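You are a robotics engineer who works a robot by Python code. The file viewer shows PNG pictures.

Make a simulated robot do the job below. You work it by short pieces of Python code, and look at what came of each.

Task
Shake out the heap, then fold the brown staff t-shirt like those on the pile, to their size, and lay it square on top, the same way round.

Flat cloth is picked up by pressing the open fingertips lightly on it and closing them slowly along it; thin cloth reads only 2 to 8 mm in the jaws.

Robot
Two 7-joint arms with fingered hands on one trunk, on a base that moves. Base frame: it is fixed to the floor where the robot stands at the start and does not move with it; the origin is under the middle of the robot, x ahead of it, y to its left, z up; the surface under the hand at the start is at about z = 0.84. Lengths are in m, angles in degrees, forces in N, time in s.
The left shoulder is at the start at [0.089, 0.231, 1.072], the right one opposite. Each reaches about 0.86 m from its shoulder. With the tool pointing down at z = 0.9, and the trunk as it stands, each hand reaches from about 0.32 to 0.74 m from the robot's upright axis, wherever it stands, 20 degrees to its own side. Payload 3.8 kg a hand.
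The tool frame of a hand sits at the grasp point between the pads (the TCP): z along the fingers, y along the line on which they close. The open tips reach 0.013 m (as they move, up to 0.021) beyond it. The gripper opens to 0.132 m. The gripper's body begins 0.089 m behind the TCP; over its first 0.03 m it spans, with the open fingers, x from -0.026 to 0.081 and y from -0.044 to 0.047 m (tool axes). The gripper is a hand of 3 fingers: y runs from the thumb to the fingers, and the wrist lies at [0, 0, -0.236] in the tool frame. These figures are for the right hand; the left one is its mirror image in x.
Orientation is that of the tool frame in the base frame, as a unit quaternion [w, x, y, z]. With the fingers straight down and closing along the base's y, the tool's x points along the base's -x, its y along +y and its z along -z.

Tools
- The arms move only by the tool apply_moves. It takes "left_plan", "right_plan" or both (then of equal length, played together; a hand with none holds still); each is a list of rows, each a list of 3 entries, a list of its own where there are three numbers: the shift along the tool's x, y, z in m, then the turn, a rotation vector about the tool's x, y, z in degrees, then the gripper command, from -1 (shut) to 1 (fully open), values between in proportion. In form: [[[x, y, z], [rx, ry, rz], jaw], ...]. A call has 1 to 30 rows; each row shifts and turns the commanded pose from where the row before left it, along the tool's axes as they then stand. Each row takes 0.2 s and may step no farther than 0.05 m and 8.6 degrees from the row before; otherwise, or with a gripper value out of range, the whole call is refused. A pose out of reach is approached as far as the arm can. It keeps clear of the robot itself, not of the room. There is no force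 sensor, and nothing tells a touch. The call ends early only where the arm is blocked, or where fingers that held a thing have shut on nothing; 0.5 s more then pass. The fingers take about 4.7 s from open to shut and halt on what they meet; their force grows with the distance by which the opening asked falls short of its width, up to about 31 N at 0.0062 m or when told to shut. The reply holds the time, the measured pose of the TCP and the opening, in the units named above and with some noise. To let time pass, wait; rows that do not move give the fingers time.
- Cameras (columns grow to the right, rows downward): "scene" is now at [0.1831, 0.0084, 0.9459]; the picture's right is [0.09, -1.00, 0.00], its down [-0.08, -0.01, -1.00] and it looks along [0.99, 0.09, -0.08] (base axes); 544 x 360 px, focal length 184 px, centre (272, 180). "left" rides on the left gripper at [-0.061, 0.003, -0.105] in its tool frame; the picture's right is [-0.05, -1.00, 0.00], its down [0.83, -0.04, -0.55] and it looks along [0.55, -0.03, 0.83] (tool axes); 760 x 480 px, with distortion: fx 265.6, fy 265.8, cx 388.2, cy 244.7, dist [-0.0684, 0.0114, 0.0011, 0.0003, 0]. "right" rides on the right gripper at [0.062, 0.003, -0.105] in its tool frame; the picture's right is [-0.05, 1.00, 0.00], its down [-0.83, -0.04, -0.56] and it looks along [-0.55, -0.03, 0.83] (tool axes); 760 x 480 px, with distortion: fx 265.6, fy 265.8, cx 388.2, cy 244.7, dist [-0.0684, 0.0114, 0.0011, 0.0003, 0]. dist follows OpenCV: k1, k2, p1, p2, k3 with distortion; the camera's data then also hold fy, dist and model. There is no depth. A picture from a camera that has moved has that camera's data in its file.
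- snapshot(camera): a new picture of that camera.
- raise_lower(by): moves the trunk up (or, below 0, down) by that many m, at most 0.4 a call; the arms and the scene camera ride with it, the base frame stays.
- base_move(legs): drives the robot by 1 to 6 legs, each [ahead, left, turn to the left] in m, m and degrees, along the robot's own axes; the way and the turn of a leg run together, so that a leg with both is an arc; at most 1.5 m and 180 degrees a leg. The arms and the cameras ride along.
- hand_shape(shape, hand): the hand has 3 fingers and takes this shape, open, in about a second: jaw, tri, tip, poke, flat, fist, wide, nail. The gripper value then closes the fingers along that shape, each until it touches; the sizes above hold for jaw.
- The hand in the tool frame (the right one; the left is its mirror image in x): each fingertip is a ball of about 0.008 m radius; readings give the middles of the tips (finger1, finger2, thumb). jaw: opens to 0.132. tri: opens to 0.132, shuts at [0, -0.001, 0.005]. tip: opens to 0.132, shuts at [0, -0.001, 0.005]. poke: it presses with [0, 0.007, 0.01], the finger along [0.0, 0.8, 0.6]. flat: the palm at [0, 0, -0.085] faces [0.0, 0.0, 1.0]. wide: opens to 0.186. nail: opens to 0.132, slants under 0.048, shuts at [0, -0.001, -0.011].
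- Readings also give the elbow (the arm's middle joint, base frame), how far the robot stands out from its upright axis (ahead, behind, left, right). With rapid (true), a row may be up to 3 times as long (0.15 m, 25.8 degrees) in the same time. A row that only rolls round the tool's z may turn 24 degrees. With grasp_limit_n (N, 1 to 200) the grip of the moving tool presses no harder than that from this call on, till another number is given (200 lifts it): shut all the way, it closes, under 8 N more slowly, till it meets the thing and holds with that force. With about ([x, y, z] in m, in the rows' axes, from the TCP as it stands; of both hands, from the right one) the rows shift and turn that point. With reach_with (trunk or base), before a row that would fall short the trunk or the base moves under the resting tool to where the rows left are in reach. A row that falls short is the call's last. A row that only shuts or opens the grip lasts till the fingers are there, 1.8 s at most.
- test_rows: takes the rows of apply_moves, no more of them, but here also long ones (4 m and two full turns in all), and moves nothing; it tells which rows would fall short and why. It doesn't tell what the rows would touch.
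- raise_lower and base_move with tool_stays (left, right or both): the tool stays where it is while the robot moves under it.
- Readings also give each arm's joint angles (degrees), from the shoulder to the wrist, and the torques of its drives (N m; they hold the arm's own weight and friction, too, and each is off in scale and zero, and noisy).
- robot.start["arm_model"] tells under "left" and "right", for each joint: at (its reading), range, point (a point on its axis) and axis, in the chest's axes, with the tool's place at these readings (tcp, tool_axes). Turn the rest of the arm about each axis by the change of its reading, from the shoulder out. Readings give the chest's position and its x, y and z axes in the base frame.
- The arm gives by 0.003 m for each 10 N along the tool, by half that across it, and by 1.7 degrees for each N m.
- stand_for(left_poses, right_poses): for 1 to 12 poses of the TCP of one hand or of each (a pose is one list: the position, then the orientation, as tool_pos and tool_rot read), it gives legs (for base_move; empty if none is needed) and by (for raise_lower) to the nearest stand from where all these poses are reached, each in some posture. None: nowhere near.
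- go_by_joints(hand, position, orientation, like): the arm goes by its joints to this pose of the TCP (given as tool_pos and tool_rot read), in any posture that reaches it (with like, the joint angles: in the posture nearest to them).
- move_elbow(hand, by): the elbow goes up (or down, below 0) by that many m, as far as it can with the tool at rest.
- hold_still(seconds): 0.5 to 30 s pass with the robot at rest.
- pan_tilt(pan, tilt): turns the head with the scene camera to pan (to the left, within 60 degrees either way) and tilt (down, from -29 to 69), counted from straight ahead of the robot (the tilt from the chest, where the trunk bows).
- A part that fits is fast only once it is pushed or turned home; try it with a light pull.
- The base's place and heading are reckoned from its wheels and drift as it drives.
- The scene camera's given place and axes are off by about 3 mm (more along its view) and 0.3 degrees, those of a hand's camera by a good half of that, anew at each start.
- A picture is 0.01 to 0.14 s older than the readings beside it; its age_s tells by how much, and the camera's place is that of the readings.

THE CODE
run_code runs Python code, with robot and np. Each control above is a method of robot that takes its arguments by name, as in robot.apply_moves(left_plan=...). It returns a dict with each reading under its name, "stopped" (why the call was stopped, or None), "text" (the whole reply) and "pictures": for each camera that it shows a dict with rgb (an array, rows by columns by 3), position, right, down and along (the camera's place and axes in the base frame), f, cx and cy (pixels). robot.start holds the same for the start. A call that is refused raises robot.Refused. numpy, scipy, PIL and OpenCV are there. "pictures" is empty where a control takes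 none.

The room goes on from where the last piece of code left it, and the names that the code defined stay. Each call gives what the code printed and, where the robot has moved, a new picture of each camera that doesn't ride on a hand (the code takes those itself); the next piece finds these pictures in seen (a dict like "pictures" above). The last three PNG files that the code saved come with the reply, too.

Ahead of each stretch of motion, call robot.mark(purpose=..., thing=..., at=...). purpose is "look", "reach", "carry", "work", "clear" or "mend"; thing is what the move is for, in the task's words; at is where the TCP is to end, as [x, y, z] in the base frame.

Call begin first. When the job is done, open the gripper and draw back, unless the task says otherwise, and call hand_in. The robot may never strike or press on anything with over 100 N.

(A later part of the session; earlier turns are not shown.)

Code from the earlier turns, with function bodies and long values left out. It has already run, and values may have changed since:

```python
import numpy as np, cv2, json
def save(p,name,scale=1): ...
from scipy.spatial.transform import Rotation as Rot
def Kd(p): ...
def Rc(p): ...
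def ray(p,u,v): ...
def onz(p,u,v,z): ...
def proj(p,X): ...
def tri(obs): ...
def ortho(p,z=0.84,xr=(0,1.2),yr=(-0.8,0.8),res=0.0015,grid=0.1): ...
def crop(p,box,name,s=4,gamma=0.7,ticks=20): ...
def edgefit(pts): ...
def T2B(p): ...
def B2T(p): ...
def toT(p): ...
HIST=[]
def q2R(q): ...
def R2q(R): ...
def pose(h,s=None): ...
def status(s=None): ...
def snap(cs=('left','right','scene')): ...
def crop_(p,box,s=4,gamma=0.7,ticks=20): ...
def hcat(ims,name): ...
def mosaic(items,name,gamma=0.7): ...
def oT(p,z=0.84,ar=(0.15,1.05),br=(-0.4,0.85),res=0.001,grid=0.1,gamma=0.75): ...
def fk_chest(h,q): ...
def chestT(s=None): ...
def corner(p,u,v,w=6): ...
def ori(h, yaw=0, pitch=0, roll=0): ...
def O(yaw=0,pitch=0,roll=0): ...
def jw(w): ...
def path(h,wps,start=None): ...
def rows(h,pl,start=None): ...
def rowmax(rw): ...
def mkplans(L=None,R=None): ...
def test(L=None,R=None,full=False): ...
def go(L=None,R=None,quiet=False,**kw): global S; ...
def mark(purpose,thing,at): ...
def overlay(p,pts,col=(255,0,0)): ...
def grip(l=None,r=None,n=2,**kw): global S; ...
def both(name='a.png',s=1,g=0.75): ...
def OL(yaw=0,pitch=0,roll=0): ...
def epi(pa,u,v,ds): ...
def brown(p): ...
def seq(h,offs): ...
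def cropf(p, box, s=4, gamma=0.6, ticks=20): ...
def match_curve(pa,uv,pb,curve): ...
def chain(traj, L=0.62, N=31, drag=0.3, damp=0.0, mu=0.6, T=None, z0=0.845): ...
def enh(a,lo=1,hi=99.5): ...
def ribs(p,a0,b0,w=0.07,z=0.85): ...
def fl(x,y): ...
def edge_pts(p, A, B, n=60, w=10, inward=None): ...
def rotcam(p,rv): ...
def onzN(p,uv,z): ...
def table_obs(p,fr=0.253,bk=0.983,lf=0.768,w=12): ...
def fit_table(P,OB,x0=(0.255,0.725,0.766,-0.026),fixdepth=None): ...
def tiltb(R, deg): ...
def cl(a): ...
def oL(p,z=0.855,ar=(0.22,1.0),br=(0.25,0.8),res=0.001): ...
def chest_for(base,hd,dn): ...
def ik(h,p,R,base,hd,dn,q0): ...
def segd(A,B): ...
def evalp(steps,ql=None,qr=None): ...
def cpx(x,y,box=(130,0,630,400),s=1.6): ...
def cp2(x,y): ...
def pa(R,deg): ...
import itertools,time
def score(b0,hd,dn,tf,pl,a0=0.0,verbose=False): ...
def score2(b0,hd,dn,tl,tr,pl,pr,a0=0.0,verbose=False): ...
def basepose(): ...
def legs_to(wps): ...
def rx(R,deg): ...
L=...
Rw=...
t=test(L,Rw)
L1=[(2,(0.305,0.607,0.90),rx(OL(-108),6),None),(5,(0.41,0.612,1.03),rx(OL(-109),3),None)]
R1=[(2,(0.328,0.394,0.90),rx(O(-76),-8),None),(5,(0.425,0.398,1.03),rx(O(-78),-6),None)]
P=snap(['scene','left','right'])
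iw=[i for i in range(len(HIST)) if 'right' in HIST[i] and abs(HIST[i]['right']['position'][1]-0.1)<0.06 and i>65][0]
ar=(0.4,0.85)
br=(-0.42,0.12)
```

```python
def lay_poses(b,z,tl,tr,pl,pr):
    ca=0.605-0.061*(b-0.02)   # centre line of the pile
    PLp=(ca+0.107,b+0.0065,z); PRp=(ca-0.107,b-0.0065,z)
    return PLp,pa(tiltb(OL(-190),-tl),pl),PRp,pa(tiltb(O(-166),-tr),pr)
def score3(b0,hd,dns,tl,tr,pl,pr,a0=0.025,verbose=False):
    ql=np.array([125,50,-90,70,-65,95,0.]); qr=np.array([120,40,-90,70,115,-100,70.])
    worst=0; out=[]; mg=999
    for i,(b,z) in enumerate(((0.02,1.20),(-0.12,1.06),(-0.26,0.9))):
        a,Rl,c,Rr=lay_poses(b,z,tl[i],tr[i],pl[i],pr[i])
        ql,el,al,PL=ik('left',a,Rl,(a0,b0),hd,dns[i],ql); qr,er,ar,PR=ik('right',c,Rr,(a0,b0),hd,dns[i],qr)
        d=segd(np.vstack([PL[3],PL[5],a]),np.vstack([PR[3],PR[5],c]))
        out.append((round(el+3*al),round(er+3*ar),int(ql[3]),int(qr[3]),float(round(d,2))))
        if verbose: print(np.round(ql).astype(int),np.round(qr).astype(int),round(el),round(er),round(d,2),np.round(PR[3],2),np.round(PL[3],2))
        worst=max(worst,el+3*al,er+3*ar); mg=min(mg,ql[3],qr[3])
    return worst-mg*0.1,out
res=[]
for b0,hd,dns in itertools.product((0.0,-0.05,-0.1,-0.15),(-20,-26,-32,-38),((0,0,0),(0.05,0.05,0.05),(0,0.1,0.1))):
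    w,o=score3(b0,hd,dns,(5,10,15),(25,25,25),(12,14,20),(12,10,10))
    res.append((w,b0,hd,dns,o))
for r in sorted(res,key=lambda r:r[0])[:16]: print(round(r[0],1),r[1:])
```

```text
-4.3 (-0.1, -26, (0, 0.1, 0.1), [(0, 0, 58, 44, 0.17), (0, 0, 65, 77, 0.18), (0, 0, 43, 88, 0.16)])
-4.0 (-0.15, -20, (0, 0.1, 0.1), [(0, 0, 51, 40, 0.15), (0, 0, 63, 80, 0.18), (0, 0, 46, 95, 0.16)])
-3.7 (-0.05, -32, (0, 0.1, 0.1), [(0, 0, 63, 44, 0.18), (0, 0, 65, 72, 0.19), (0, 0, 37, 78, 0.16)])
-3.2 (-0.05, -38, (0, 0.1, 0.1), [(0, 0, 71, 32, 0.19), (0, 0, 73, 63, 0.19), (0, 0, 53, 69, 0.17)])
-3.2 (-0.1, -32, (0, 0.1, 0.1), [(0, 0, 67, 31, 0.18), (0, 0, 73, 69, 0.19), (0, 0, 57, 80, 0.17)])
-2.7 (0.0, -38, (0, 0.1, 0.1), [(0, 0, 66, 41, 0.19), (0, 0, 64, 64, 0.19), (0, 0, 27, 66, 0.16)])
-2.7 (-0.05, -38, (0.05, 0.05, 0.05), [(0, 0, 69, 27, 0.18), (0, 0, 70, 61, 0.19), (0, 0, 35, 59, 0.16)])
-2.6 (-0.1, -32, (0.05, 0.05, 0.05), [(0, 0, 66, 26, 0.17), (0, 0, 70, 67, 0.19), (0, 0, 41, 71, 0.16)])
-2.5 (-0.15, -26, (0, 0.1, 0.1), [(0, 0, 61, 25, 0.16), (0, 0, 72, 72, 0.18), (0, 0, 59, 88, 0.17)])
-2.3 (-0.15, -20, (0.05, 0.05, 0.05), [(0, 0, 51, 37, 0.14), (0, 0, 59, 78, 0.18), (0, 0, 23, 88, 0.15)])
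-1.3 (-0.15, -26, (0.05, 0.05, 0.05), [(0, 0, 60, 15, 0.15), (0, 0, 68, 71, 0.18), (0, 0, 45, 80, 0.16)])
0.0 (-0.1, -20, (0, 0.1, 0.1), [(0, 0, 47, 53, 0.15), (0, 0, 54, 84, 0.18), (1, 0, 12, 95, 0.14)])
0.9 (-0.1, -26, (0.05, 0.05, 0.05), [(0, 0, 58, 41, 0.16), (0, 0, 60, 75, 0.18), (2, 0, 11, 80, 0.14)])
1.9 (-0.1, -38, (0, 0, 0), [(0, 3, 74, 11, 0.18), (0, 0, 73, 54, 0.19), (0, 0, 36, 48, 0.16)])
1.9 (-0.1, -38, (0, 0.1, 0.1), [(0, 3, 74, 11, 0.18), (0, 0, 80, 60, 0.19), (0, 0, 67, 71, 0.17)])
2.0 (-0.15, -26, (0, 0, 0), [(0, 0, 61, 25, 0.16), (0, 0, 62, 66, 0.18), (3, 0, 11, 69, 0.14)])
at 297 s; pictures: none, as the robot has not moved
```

```python
print(score3(-0.08,-33,(0,0.0,0.05),(5,10,15),(25,25,25),(12,14,20),(12,10,10),verbose=True))
def rel_pose(p,R,bf,bn):
    Rz=Rot.from_euler('z',bn[2]-bf[2],degrees=True).as_matrix()
    return tuple(Rz@(np.array(p)-[bf[0],bf[1],0])+[bn[0],bn[1],0]),Rz@R
BF=(0.025,-0.075,-33); BN=basepose()
a,Rl,c,Rr=lay_poses(0.02,1.205,5,25,12,12)
CL=rel_pose(a,Rl,BF,BN); CR=rel_pose(c,Rr,BF,BN)
print(np.round(CL[0],3),np.round(CR[0],3))
# rigid pair path: centre + angle
def pair(ca,cb,z,ang,sep=0.2145):
    d=np.array([np.cos(np.radians(ang)),np.sin(np.radians(ang)),0])*sep/2
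    return tuple(np.array([ca,cb,z])+d),tuple(np.array([ca,cb,z])-d)
cc=(np.array(CL[0])+np.array(CR[0]))/2; dd=np.array(CL[0])-np.array(CR[0]); angF=np.degrees(np.arctan2(dd[1],dd[0])); print(cc,angF,np.linalg.norm(dd))
def sl(R0,R1,s): return R0@Rot.from_rotvec(s*Rot.from_matrix(R0.T@R1).as_rotvec()).as_matrix()
Rl0,Rr0=rx(OL(-109),3),rx(O(-78),-6)
L=[];Rw=[]
for n,(ca,cb,z,ang,s) in zip((3,2,3,3,3,3),[(0.47,0.512,1.12,92,0.03),(0.495,0.53,1.175,87,0.12),(0.495,0.59,1.2,72,0.38),(0.485,0.66,1.205,57,0.63),(0.47,0.73,1.205,44,0.85),(cc[0],cc[1],1.205,angF,1.0)]):
    pl_,pr_=pair(ca,cb,z,ang)
    L.append((n,pl_,sl(Rl0,CL[1],s),None)); Rw.append((n,pr_,sl(Rr0,CR[1],s),None))
t=test(L,Rw)
```

```text
[ 124   77 -103   67  -77   97  -56] [131  -4 -67  36 122 -79 113] 0 0 0.18 [ 0.21 -0.25  1.33] [0.44 0.19 1.36]
[ 110   56 -102   62  -81   85  -40] [108  13 -72  63 112 -71 111] 0 0 0.19 [ 0.22 -0.39  1.25] [0.48 0.08 1.3 ]
[ 108   29 -101   35  -89   82  -35] [ 99  27 -73  70 104 -68 100] 0 0 0.16 [ 0.21 -0.49  1.12] [ 0.47 -0.08  1.16]
(np.float64(-3.496144972623489), [(0, 0, 67, 35, 0.18), (0, 0, 62, 62, 0.19), (0, 0, 35, 69, 0.16)])
[0.463 0.941 1.205] [0.288 0.819 1.205]
[0.376 0.88  1.205] 34.97631274920113 0.21439449619801348
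left 17 (np.float64(0.0693), np.float64(4.4))
right 17 (np.float64(0.0777), np.float64(5.3))
every row is in reach
left fingertips at the last pose, as now bent (base frame): [[0.777, 0.731, 1.205], [0.753, 0.729, 1.201], [0.765, 0.712, 1.204]]
right fingertips at the last pose, as now bent (base frame): [[0.571, 0.665, 1.201], [0.55, 0.655, 1.194], [0.551, 0.674, 1.205]]
at 300 s; pictures: scene
```

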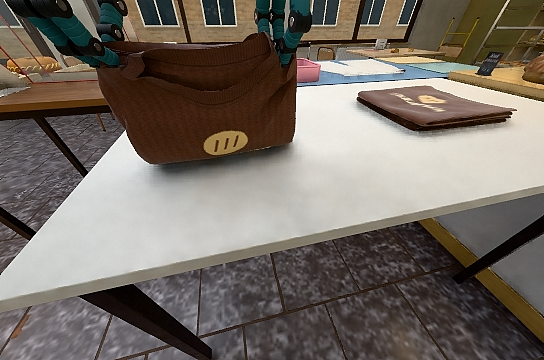

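```python
BM=(0.025,0.22,-33)
a,Rl,c,Rr=lay_poses(0.02,1.205,5,22,14,12)
a=np.array(a)-[0.02,0,0]; c=np.array(c)-[0.02,0,0]
CL=rel_pose(a,Rl,BM,BN); CR=rel_pose(c,Rr,BM,BN)
cc=(np.array(CL[0])+np.array(CR[0]))/2; dd=np.array(CL[0])-np.array(CR[0]); angF=np.degrees(np.arctan2(dd[1],dd[0])); print(cc,angF,np.linalg.norm(dd))
st=[('carry',BN[:2],BN[2],0,CL[0],CL[1],CR[0],CR[1])]+[('b%.2f'%bb,(0.025,bb),-33,0,a,Rl,c,Rr) for bb in (0.22,0.1,0.0,-0.075)]
evalp(st)
L=[];Rw=[]
for n,(ca,cb,z,ang,s) in zip((3,2,3,3,3,3),[(0.47,0.51,1.12,92,0.03),(0.495,0.515,1.175,87,0.12),(0.505,0.545,1.2,72,0.38),(0.51,0.58,1.205,57,0.63),(0.51,0.61,1.205,44,0.85),(cc[0],cc[1],1.205,angF,1.0)]):
    pl_,pr_=pair(ca,cb,z,ang)
    L.append((n,pl_,sl(Rl0,CL[1],s),None)); Rw.append((n,pr_,sl(Rr0,CR[1],s),None))
t=test(L,Rw)
```

```text
[0.513 0.618 1.205] 34.97631274920113 0.21439449619801348
carry    L [119  24 -90  11 -85  98 -57] e10/5 | R [111  30 -58  60 111 -93 102] e0/0 | gap 0.16 elbz 1.32 1.30
b0.22    L [119  24 -90  11 -85  98 -57] e10/5 | R [113  31 -63  60 115 -90 101] e0/0 | gap 0.16 elbz 1.32 1.31
b0.10    L [ 123   51 -100   50  -74   97  -46] e0/0 | R [118  22 -65  63 116 -84 113] e0/0 | gap 0.19 elbz 1.36 1.33
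b0.00    L [ 126   69 -104   68  -75   95  -46] e0/0 | R [124  10 -64  57 115 -82 119] e0/0 | gap 0.19 elbz 1.37 1.33
b-0.07   L [ 128   80 -105   75  -77   96  -50] e0/0 | R [130  -1 -63  45 115 -81 120] e0/0 | gap 0.18 elbz 1.36 1.33
left 17 (np.float64(0.0383), np.float64(4.4))
right 17 (np.float64(0.0405), np.float64(5.2))
left hand would fall short: row 10, 11, 12, 14, 15, 16, 17 (row 10: the arm is stretched; short by 0.013 m and 4.0 degrees; no clear posture reaches the last pose from here; it does with the base 0.1 m ahead and 0.0 to the left; it does with the tool turned by [1.0, -30.0, -4.0] degrees about the base axes; with reach_with the robot looks for a place from which the rows are in reach)
left fingertips at the last pose, as now bent (base frame): [[0.813, 0.437, 1.205], [0.79, 0.436, 1.199], [0.801, 0.419, 1.203]]
right fingertips at the last pose, as now bent (base frame): [[0.609, 0.371, 1.202], [0.588, 0.362, 1.195], [0.589, 0.381, 1.206]]
at 303 s; pictures: scene
```

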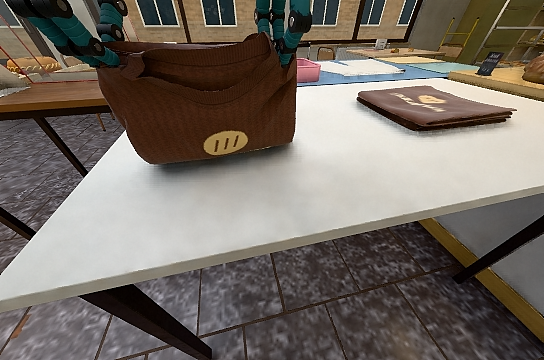

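```python
BM=(0.025,0.19,-33)
a,Rl,c,Rr=lay_poses(0.02,1.205,5,22,16,12)
a=np.array(a)-[0.05,0,0]; c=np.array(c)-[0.05,0,0]
CL=rel_pose(a,Rl,BM,BN); CR=rel_pose(c,Rr,BM,BN)
cc=(np.array(CL[0])+np.array(CR[0]))/2; dd=np.array(CL[0])-np.array(CR[0]); angF=np.degrees(np.arctan2(dd[1],dd[0])); print(cc,angF,np.linalg.norm(dd))
st=[('carry',BN[:2],BN[2],0,CL[0],CL[1],CR[0],CR[1])]+[('b%.2f'%bb,(0.025,bb),-33,0,a,Rl,c,Rr) for bb in (0.1,0.0,-0.075)]
evalp(st)
L=[];Rw=[]
for n,(ca,cb,z,ang,s) in zip((3,2,3,3,3,3),[(0.46,0.51,1.12,92,0.03),(0.475,0.515,1.175,87,0.12),(0.478,0.545,1.2,72,0.38),(0.476,0.578,1.205,57,0.63),(0.474,0.607,1.205,44,0.85),(cc[0],cc[1],1.205,angF,1.0)]):
    pl_,pr_=pair(ca,cb,z,ang)
    L.append((n,pl_,sl(Rl0,CL[1],s),None)); Rw.append((n,pr_,sl(Rr0,CR[1],s),None))
t=test(L,Rw)
```

```text
[0.471 0.628 1.205] 34.97631274920112 0.21439449619801332
carry    L [123  36 -99  37 -75  98 -44] e0/0 | R [110  33 -58  73 112 -90 111] e0/0 | gap 0.19 elbz 1.35 1.30
b0.10    L [ 127   56 -103   64  -73   94  -38] e0/0 | R [116  26 -62  74 114 -84 119] e0/0 | gap 0.19 elbz 1.38 1.32
b0.00    L [ 129   73 -105   80  -76   94  -39] e0/0 | R [123  15 -63  68 114 -80 126] e0/0 | gap 0.19 elbz 1.38 1.34
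b-0.07   L [ 130   85 -104   86  -79   96  -43] e0/0 | R [128   4 -63  59 114 -79 128] e0/0 | gap 0.19 elbz 1.36 1.34
left 17 (np.float64(0.0371), np.float64(4.5))
right 17 (np.float64(0.0394), np.float64(5.2))
every row is in reach
left fingertips at the last pose, as now bent (base frame): [[0.778, 0.461, 1.206], [0.754, 0.46, 1.199], [0.766, 0.442, 1.203]]
right fingertips at the last pose, as now bent (base frame): [[0.574, 0.395, 1.202], [0.553, 0.385, 1.196], [0.554, 0.405, 1.206]]
at 306 s; pictures: scene
```

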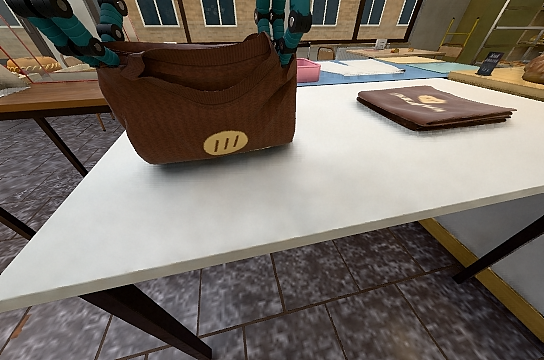

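```python
go(L,Rw)
S=robot.pan_tilt(pan=15,tilt=36)
P=snap(['scene','left','right'])
save(P['scene'],'sc.png',2)
hcat([cropf(P['left'],(0,0,760,480),s=1.1,gamma=0.6,ticks=40),cropf(P['right'],(0,0,760,480),s=1.1,gamma=0.6,ticks=40)],'r.png')
```

```text
left [0.56  0.689 1.204] z [ 0.19  0.22 -0.96] y [-0.39  0.91  0.13] w 0.0082 j [120.3, 37.0, -89.7, 38.6, -82.8, 100.6, -42.3] elb [0.25 0.75 1.34]
right [0.384 0.568 1.203] z [-0.03  0.42 -0.91] y [ 0.74 -0.6  -0.3 ] w 0.0121 j [110.6, 32.8, -57.8, 72.8, 112.1, -90.0, 110.8] elb [0.26 0.23 1.3 ]
t 312.8 base [-0.069  0.496] -1.5 chest [-0.086  0.496  1.182] trunk [-0.479, 0.002] stopped None
["left joints allow a turn about the tool's z of: [130.0, -210.0]", "right joints allow a turn about the tool's z of: [80.0, -280.0]"]
at 314 s; pictures: scene, sc.png, r.png
```

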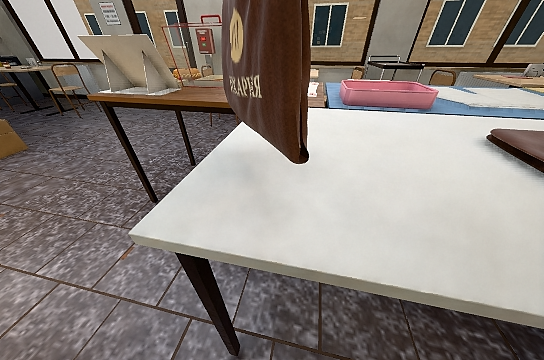

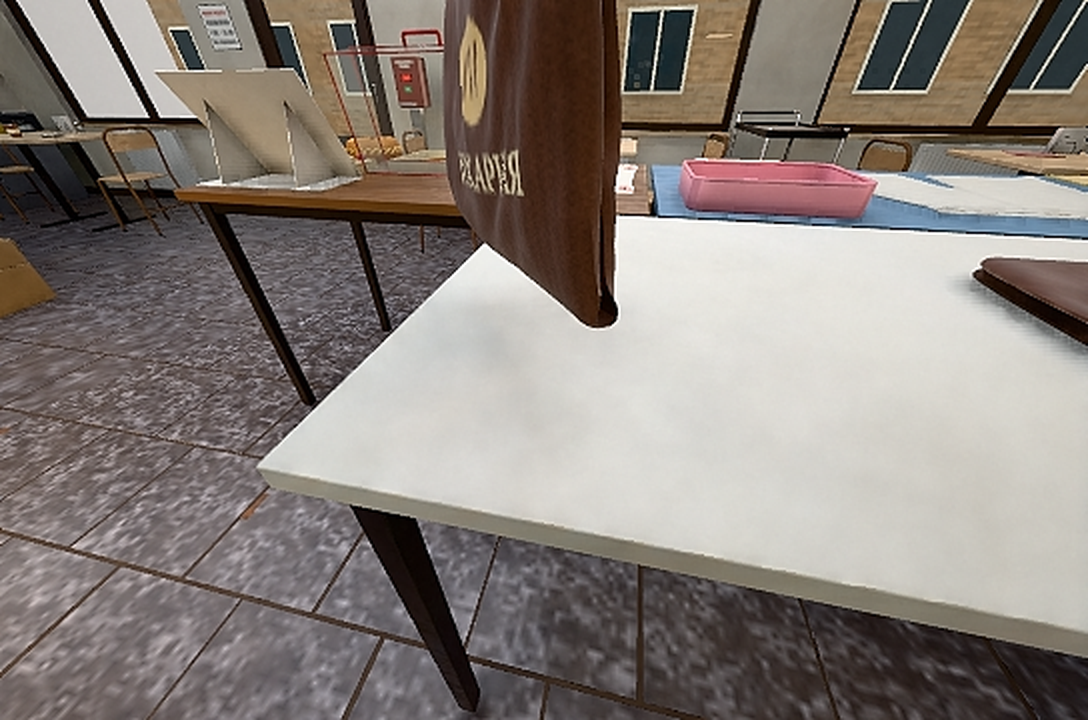

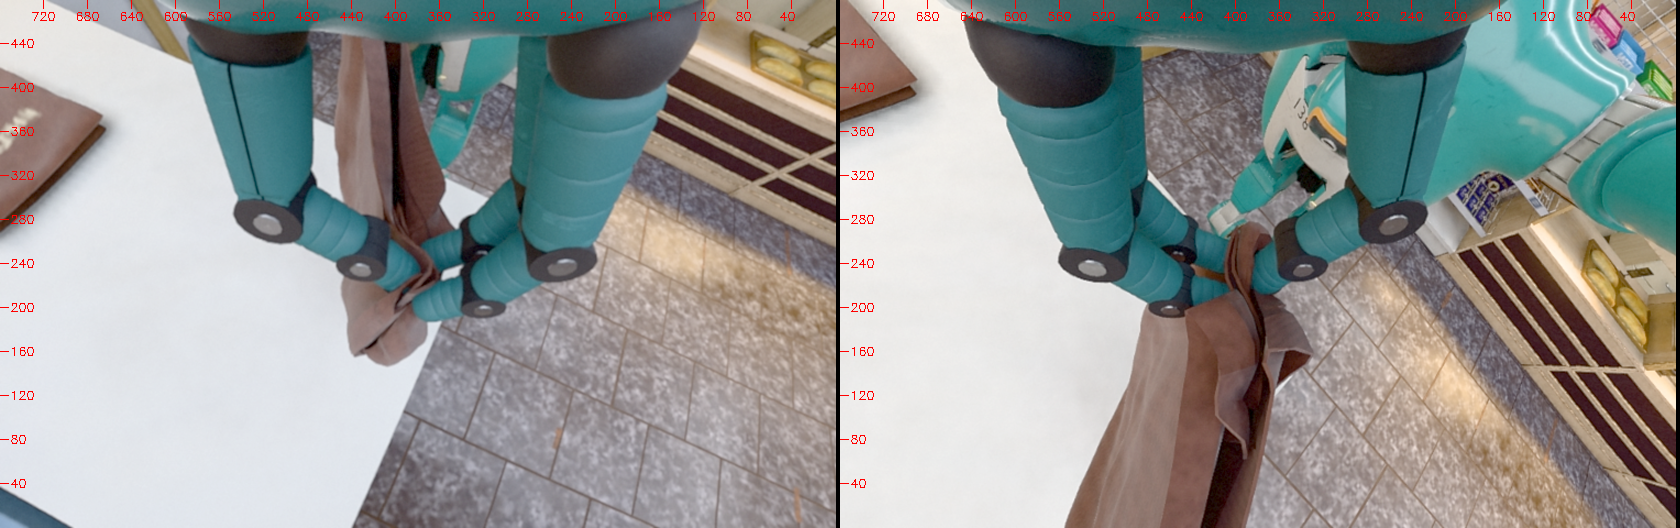

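```python
def onplane(p,u,v,p0,n):
    q=onz(p,u,v,0.0) if True else None
    o=p['position']; d=q-o
    if d@p['along']<0: d=-d
    return o+d*((np.array(p0)-o)@n)/(d@n)
pl_,pr_=pose('left')[0],pose('right')[0]; d=pl_-pr_; n=np.array([-d[1],d[0],0]); n/=np.linalg.norm(n)
for uv in [(300,163.5),(270,143),(240,120),(228,100)]:
    q=onplane(P['scene'],*uv,pr_,n); print(uv,np.round(q,3),round((q-pr_)[:2]@d[:2]/np.linalg.norm(d[:2]),3))
print(S['left_fingertips'],S['left_width'])
hcat([cropf(P['left'],(300,120,480,450),s=3,gamma=0.55,ticks=20),cropf(HIST[-2]['left'],(300,120,480,450),s=3,gamma=0.55,ticks=20)],'r2.png')
```

```text
(300, 163.5) [0.323 0.525 0.938] -0.075
(270, 143) [0.41  0.585 0.921] 0.031
(240, 120) [0.605 0.72  0.889] 0.269
(228, 100) [0.746 0.817 0.906] 0.439
[[-0.0124, 0.0077, 0.0031], [0.0114, 0.0088, 0.0045], [-0.0003, -0.0061, 0.0003]] 0.0082
at 314 s; pictures: r2.png
```

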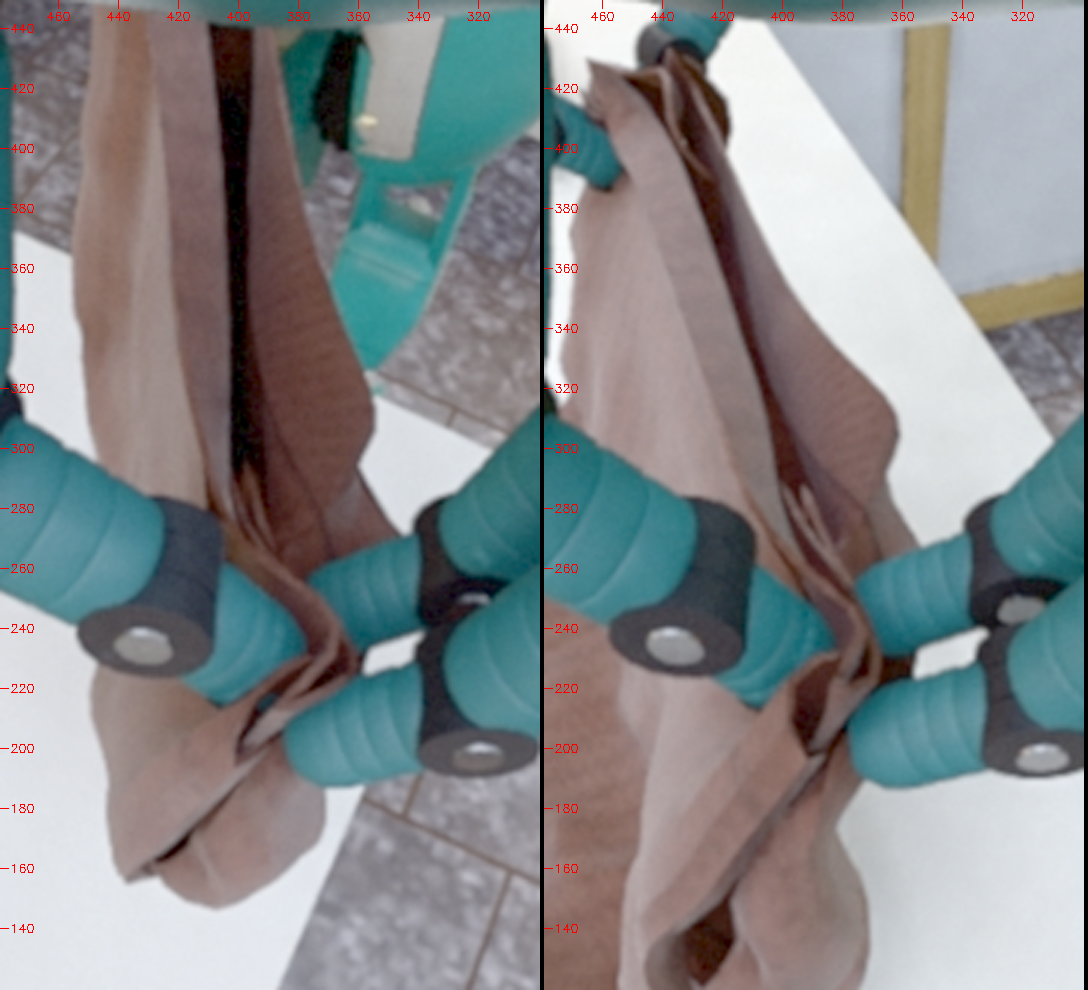

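```python
lg=legs_to([(0.022,0.19,-33)]); print(lg)
S=robot.base_move(legs=lg); status()
P=snap(['scene','left','right'])
save(P['scene'],'sc.png',2)
hcat([cropf(P['left'],(0,0,760,480),s=1.1,gamma=0.6,ticks=40),cropf(P['right'],(0,0,760,480),s=1.1,gamma=0.6,ticks=40)],'r.png')
ar=(0.2,1.0); br=(-0.42,0.22)
hcat([oT(P[c],z=0.87,ar=ar,br=br,res=0.0012,grid=0.05) for c in ('scene','left','right')],'o5.png')
```

```text
[[0.18, -0.268, -31.5]]
left [0.662 0.032 1.204] z [ 0.27  0.09 -0.96] y [0.13 0.98 0.13] w 0.0082 j [120.4, 36.8, -89.9, 38.3, -82.9, 100.9, -42.4] elb [0.43 0.24 1.34]
right [0.449 0.017 1.203] z [ 0.18  0.37 -0.91] y [ 0.33 -0.9  -0.3 ] w 0.0121 j [110.5, 32.8, -57.8, 72.8, 112.1, -90.0, 110.7] elb [ 0.17 -0.21  1.3 ]
t 317.7 base [0.022 0.186] -32.3 chest [0.008 0.196 1.182] trunk [-0.479, 0.002] stopped None
at 318 s; pictures: scene, sc.png, r.png, o5.png
```

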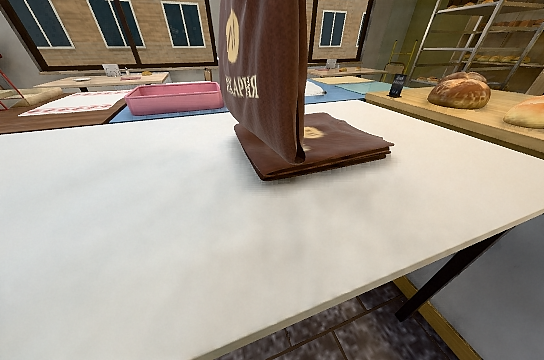

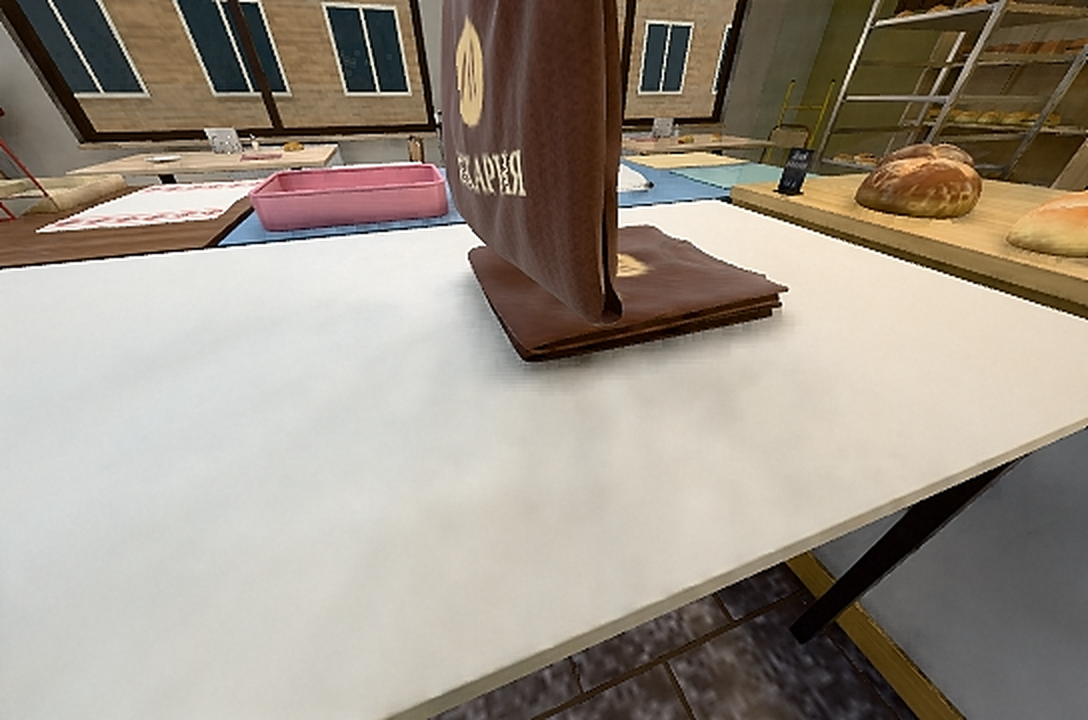

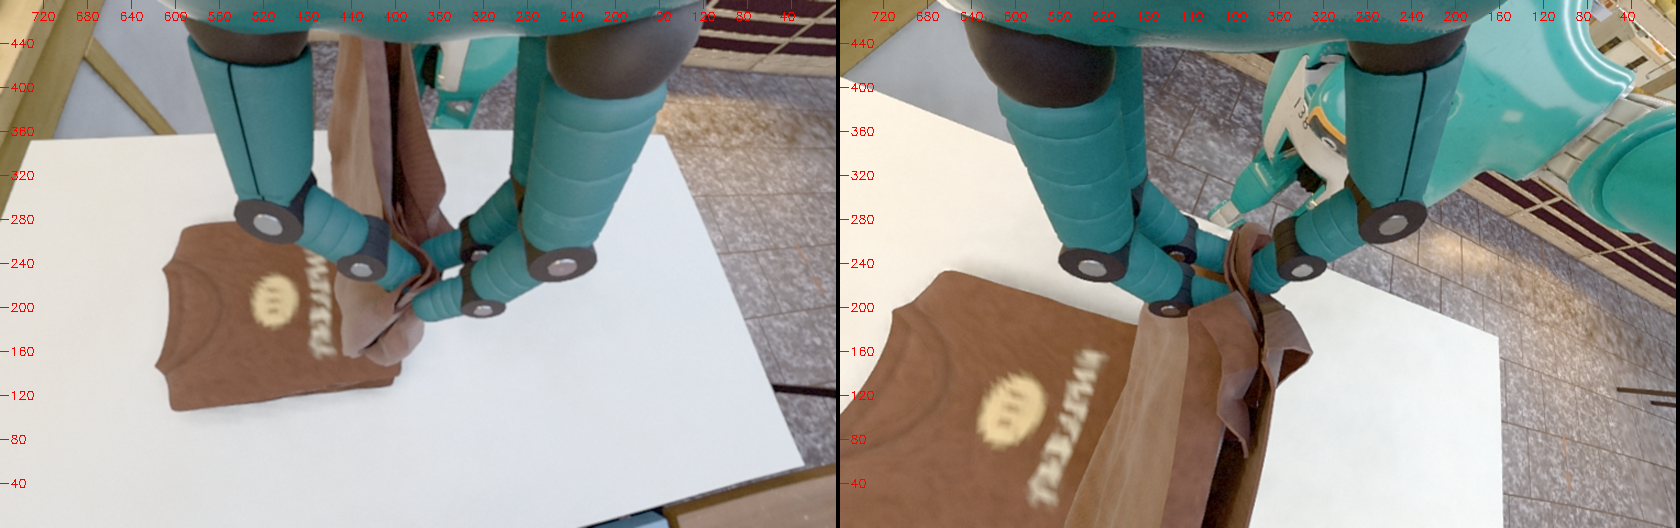

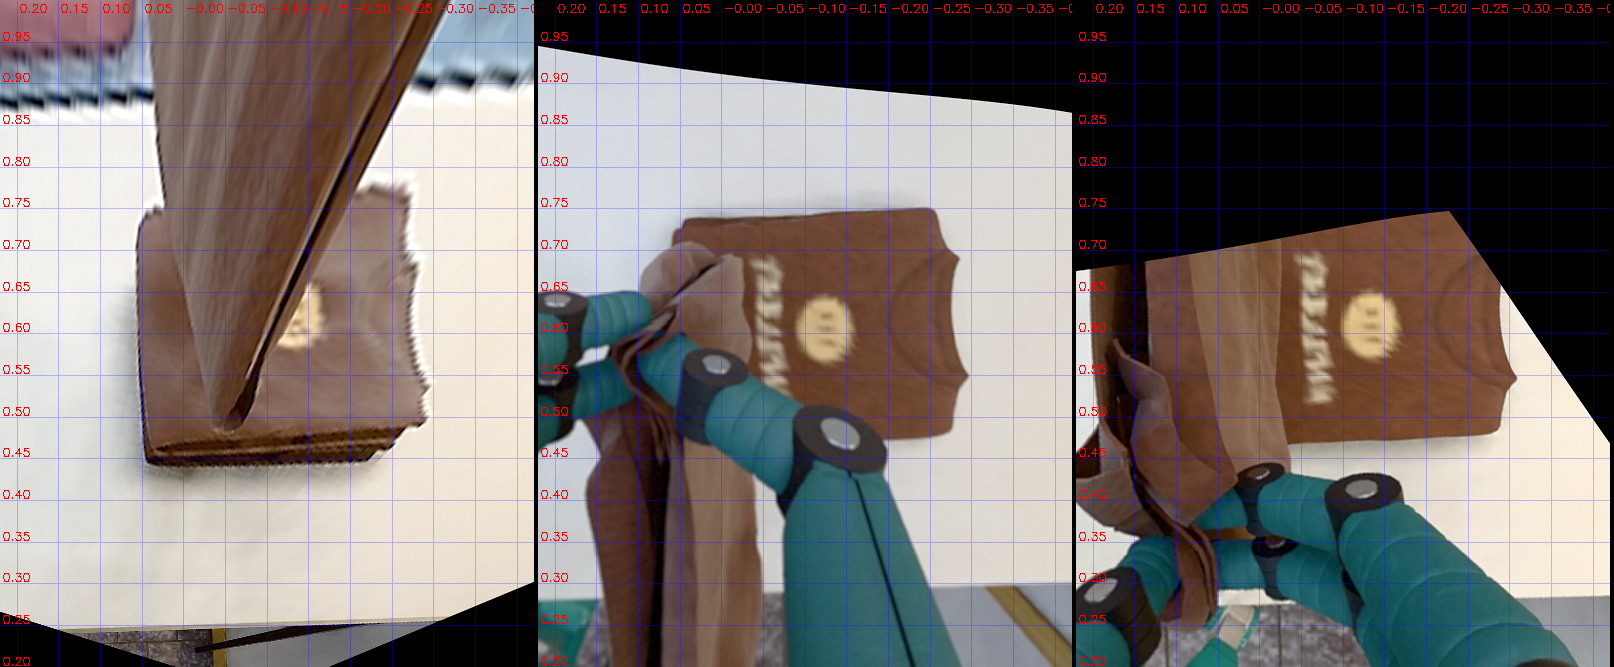

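```python
Pa=P
lg=legs_to([(0.027,-0.08,-32.3)]); print(lg)
S=robot.base_move(legs=lg,tool_stays='both'); status()
P=snap(['scene','left','right'])
save(P['scene'],'sc.png',2)
hcat([cropf(P['left'],(0,0,760,480),s=1.1,gamma=0.6,ticks=40),cropf(P['right'],(0,0,760,480),s=1.1,gamma=0.6,ticks=40)],'r.png')
hcat([oT(P[c],z=0.87,ar=ar,br=br,res=0.0012,grid=0.05) for c in ('scene','left','right')],'o5.png')
```

```text
[[0.146, -0.222, 0.0]]
left [0.663 0.032 1.204] z [ 0.27  0.09 -0.96] y [0.13 0.98 0.13] w 0.0082 j [118.3, 85.5, -86.9, 87.4, -83.4, 101.8, -41.8] elb [0.44 0.24 1.34]
right [0.451 0.017 1.203] z [ 0.18  0.37 -0.91] y [ 0.33 -0.89 -0.3 ] w 0.0121 j [126.5, 2.6, -58.9, 58.5, 109.4, -81.4, 128.6] elb [ 0.22 -0.29  1.33]
t 326.7 base [ 0.023 -0.081] -32.0 chest [ 0.015 -0.069  1.182] trunk [-0.479, 0.002] stopped None
at 327 s; pictures: scene, sc.png, r.png, o5.png
```

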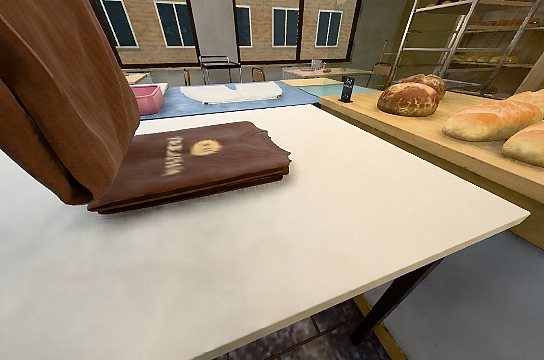

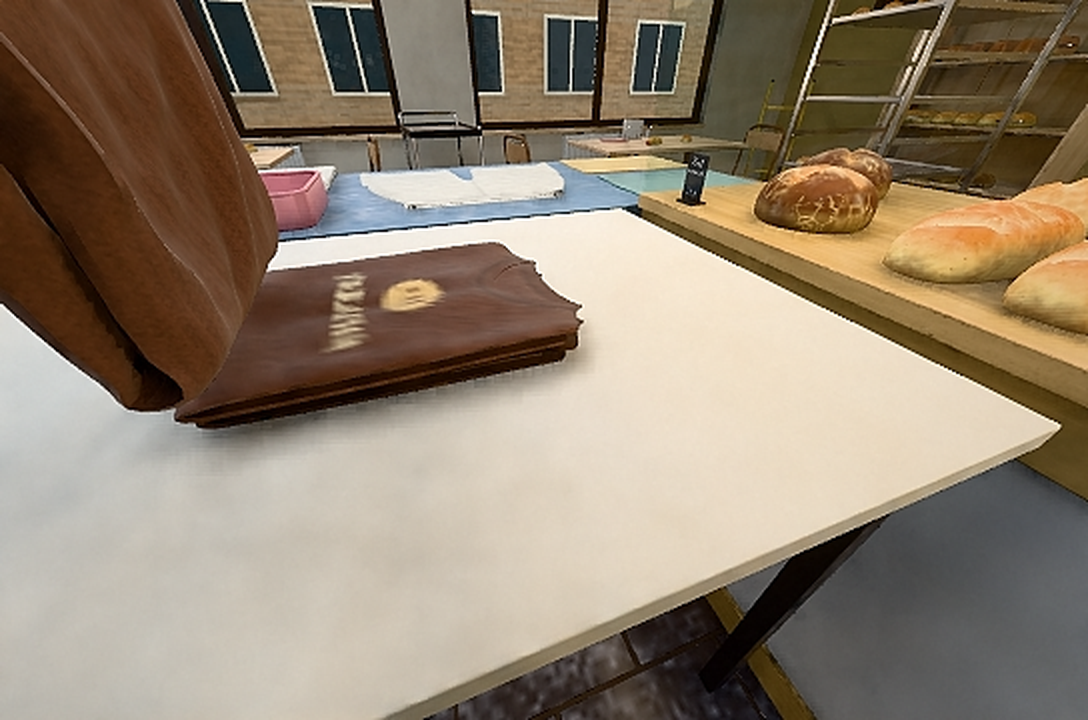

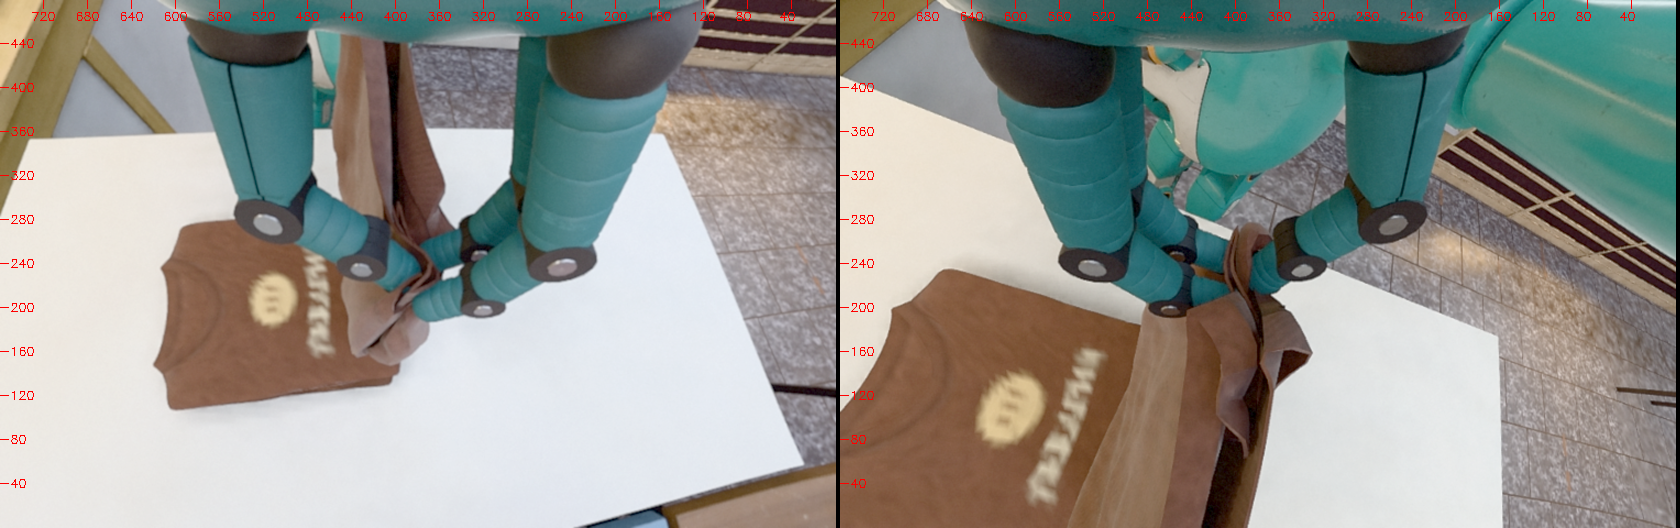

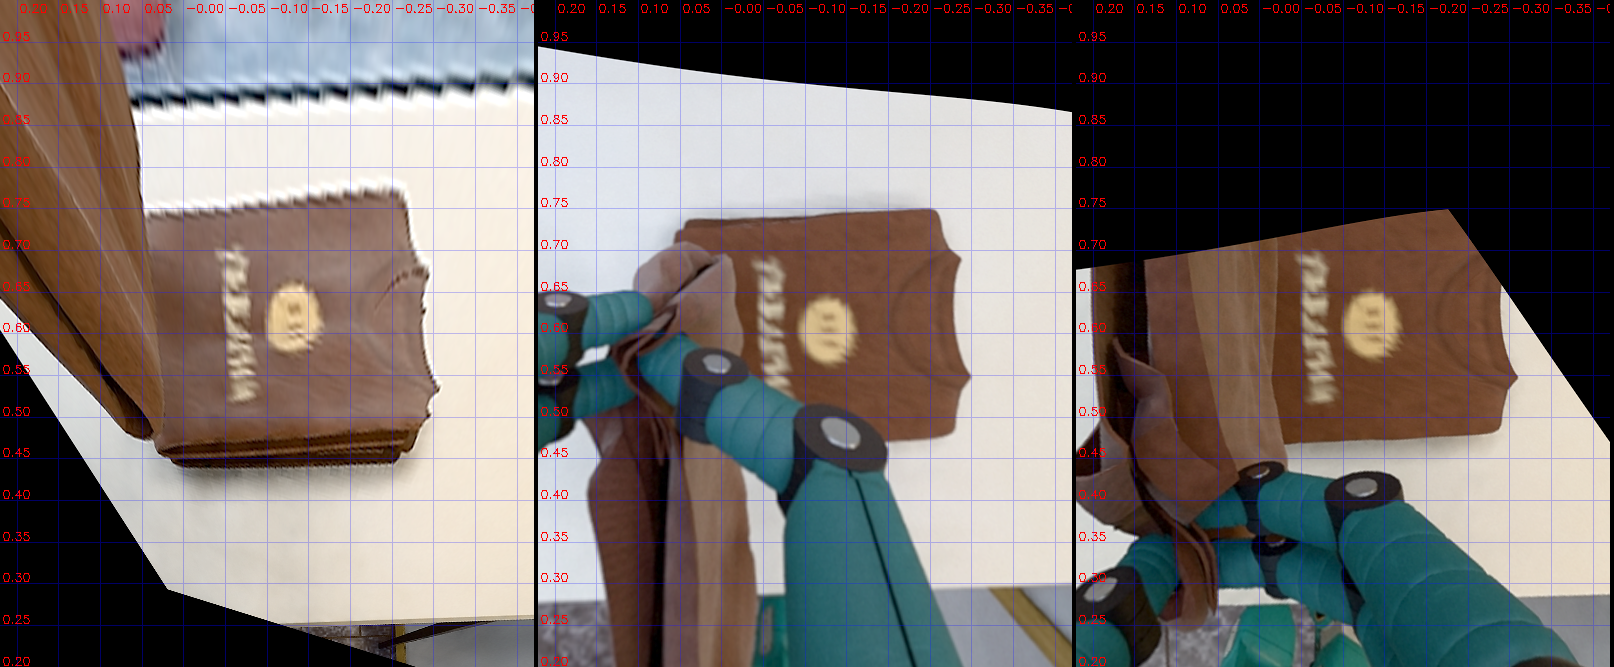

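```python
Pb=P
hcat([crop_(Pa['scene'],(220,90,410,200),s=7,gamma=0.55)],'c1.png')
hcat([crop_(Pb['scene'],(40,100,310,225),s=5.5,gamma=0.55)],'c2.png')
```

```text
at 327 s; pictures: c1.png, c2.png
```

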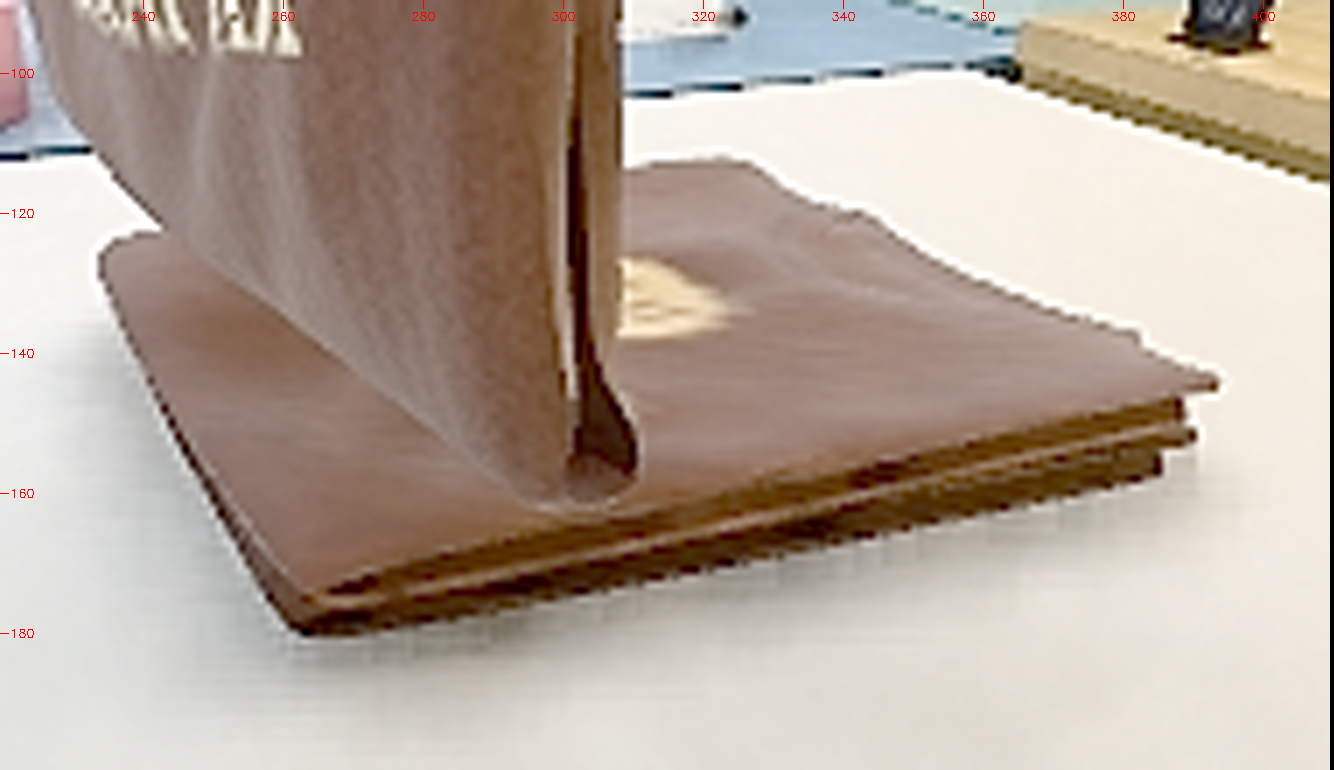

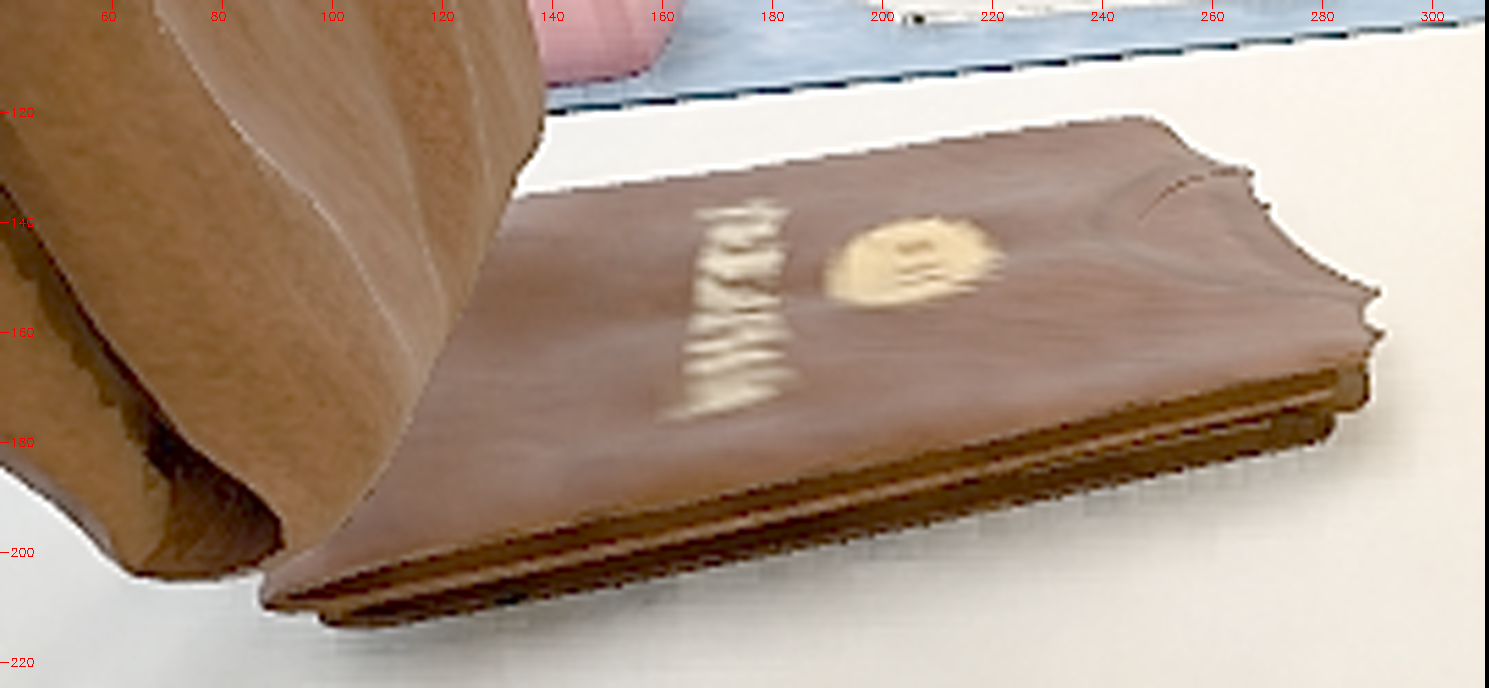

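```python
A,B=Pa['scene'],Pb['scene']
for n,ua,ub in [('packet near bottom',(304,162.5),(76,204.5)),('pile nearleft top',(262.5,175),(87.5,209)),('pile nearleft bot',(263,180),(99,213)),('pile near right top',(393.5,144.5),(289,163.5)),('collar near',(382,137.5),(290.5,153)),('collar far',(343,120),(267.5,131)),('far right',(326,113),(249.5,121.5)),('logo',(311,132),(205.5,147.5)),('packet far bottom',(232,110),(134,131))]:
    q,e=tri([(A,*ua),(B,*ub)]); print(n,np.round(q,3),np.round(e[0],4))
# hand cams
def fpx(x,y,s=1.1): return 760-x/s,480-y/s
Lc,Rc_=Pb['left'],Pb['right']
for n,ul,ur in [('near right',(183,228),(945-840,270)),('collar near',(160,267),(891-840,310)),('logo',(273,299),(1010-840,409))]:
    q,e=tri([(Lc,*fpx(*ul)),(Rc_,*fpx(*ur))]); print('hands',n,np.round(q,3),np.round(e[0],4), np.round(onz(Lc,*fpx(*ul),0.872),3), np.round(onz(Rc_,*fpx(*ur),0.872),3))
for n,ul in [('far right',(171,408)),('collar far',(153,365)),('far left',(390,384))]:
    print('left',n,np.round(onz(Lc,*fpx(*ul),0.872 if 'left' not in n else 0.855),3))
```

```text
packet near bottom [ 0.4   -0.007  0.921] 0.0002
pile nearleft top [0.468 0.038 0.864] 0.0006
pile nearleft bot [0.477 0.035 0.847] 0.0005
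pile near right top [ 0.492 -0.287  0.869] 0.0002
collar near [ 0.553 -0.315  0.858] 0.0006
collar far [ 0.713 -0.307  0.855] 0.0023
far right [ 0.753 -0.262  0.873] 0.0002
logo [ 0.609 -0.132  0.873] 0.0012
packet far bottom [0.764 0.048 0.89 ] 0.015
hands near right [ 0.485 -0.277  0.877] 0.0038 [ 0.483 -0.276  0.872] [ 0.485 -0.285  0.872]
hands collar near [ 0.547 -0.302  0.876] 0.0039 [ 0.547 -0.3    0.872] [ 0.548 -0.309  0.872]
hands logo [ 0.606 -0.127  0.886] 0.0042 [ 0.603 -0.128  0.872] [ 0.611 -0.136  0.872]
left far right [ 0.746 -0.256  0.872]
left collar far [ 0.689 -0.287  0.872]
left far left [0.737 0.041 0.855]
at 327 s; pictures: none, as the robot has not moved
```

```python
import time
def silh(p):
    g=p['rgb'].astype(int).sum(2)
    out=[]
    for v in (60,120,150,170):
        row=g[v]; 
        out.append(int(np.argmax(row<330)) if v>=120 else -1)
    return out
for i in range(4):
    Q=snap(['scene']); im=Q['scene']['rgb'].astype(int).sum(2)
    print([int(np.argmax(im[v,:140]<400)) for v in (170,185,195,202)], [int(125+np.argmax(im[v,125:160]>550)) for v in (122,128)])
    time.sleep(0.25)
Pc=snap(['scene','left','right'])
def ona(p,u,v,a):
    return onplane(p,u,v,(a,0,0),np.array([1.,0,0]))
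for n,p,uv in [('A far',A,(229,104)),('A far2',A,(240,120)),('A mid',A,(270,139)),('B far',Pc['scene'],(138,123)),('B far2',Pc['scene'],(133,134)),('B nearR',Pc['scene'],(100,196)),('B nearL',Pc['scene'],(62,202))]:
    print(n,[np.round(ona(p,*uv,a),3) for a in ((0.68,0.62) if 'far' in n else (0.40,0.52))])
```

```text
[25, 44, 57, 64] [140, 138]
[25, 44, 57, 64] [140, 138]
[25, 44, 57, 64] [140, 138]
[25, 44, 57, 64] [140, 138]
A far [array([0.68 , 0.063, 0.942]), array([0.62 , 0.069, 0.956])]
A far2 [array([0.68 , 0.041, 0.901]), array([0.62 , 0.049, 0.92 ])]
A mid [array([0.4  , 0.044, 0.964]), array([0.52 , 0.007, 0.91 ])]
B far [array([0.68 , 0.002, 0.918]), array([ 0.62 , -0.019,  0.935])]
B far2 [array([0.68 , 0.021, 0.895]), array([ 0.62 , -0.002,  0.915])]
B nearR [array([ 0.4  , -0.031,  0.927]), array([0.52 , 0.048, 0.848])]
B nearL [array([0.4  , 0.001, 0.927]), array([0.52 , 0.101, 0.849])]
at 327 s; pictures: none, as the robot has not moved
```

```python
def RLh(tl,pl,yaw=-190): return pa(tiltb(OL(yaw),-tl),pl)
def RRh(tr,pr,yaw=-166): return pa(tiltb(O(yaw),-tr),pr)
Lt=[(3,(0.700,0.050,1.195),RLh(6,16,-193),None),(2,(0.709,0.052,1.172),RLh(6,16,-195),None)]
Rt=[(3,(0.487,0.058,1.184),RRh(25,12,-169),None),(2,(0.496,0.062,1.158),RRh(26,12,-171),None)]
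def laypath(fin_l=(0.722,-0.252),fin_r=(0.508,-0.242)):
    L=[];Rw=[]
    for n,s,h,f in [(1,0.012,0.272,0.1),(2,0.075,0.235,0.3),(3,0.16,0.16,0.55),(2,0.22,0.098,0.78),(2,0.262,0.055,0.93)]:
        al=0.709+(fin_l[0]-0.709)*f; ar_=0.496+(fin_r[0]-0.496)*f
        L.append((n,(al,0.043-s*(0.043-fin_l[1])/0.28,0.872+h*1.045),RLh(6+12*f,16+4*f,-195),None))
        Rw.append((n,(ar_,0.038-s*(0.038-fin_r[1])/0.28,0.872+h),RRh(26+4*f,12-2*f,-171),None))
    return L,Rw
Ll,Rl_=laypath()
t=test(Lt+Ll+[(1,(0.722,-0.252,0.905),RLh(18,20,-195),None)],Rt+Rl_+[(1,(0.508,-0.242,0.905),RRh(30,10,-171),None)])
```

```text
left 16 (np.float64(0.0466), np.float64(1.5))
right 16 (np.float64(0.0444), np.float64(1.7))
left hand would fall short: row 16 (row 16: the arm is stretched; short by 0.032 m and 1.0 degrees; the last pose is in reach with the trunk moved by -0.15 m; with reach_with the robot looks for a place from which the rows are in reach)
left fingertips at the last pose, as now bent (base frame): [[0.602, -0.488, 0.908], [0.584, -0.474, 0.902], [0.585, -0.493, 0.903]]
right fingertips at the last pose, as now bent (base frame): [[0.402, -0.415, 0.902], [0.379, -0.41, 0.896], [0.391, -0.397, 0.909]]
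at 327 s; pictures: scene
```

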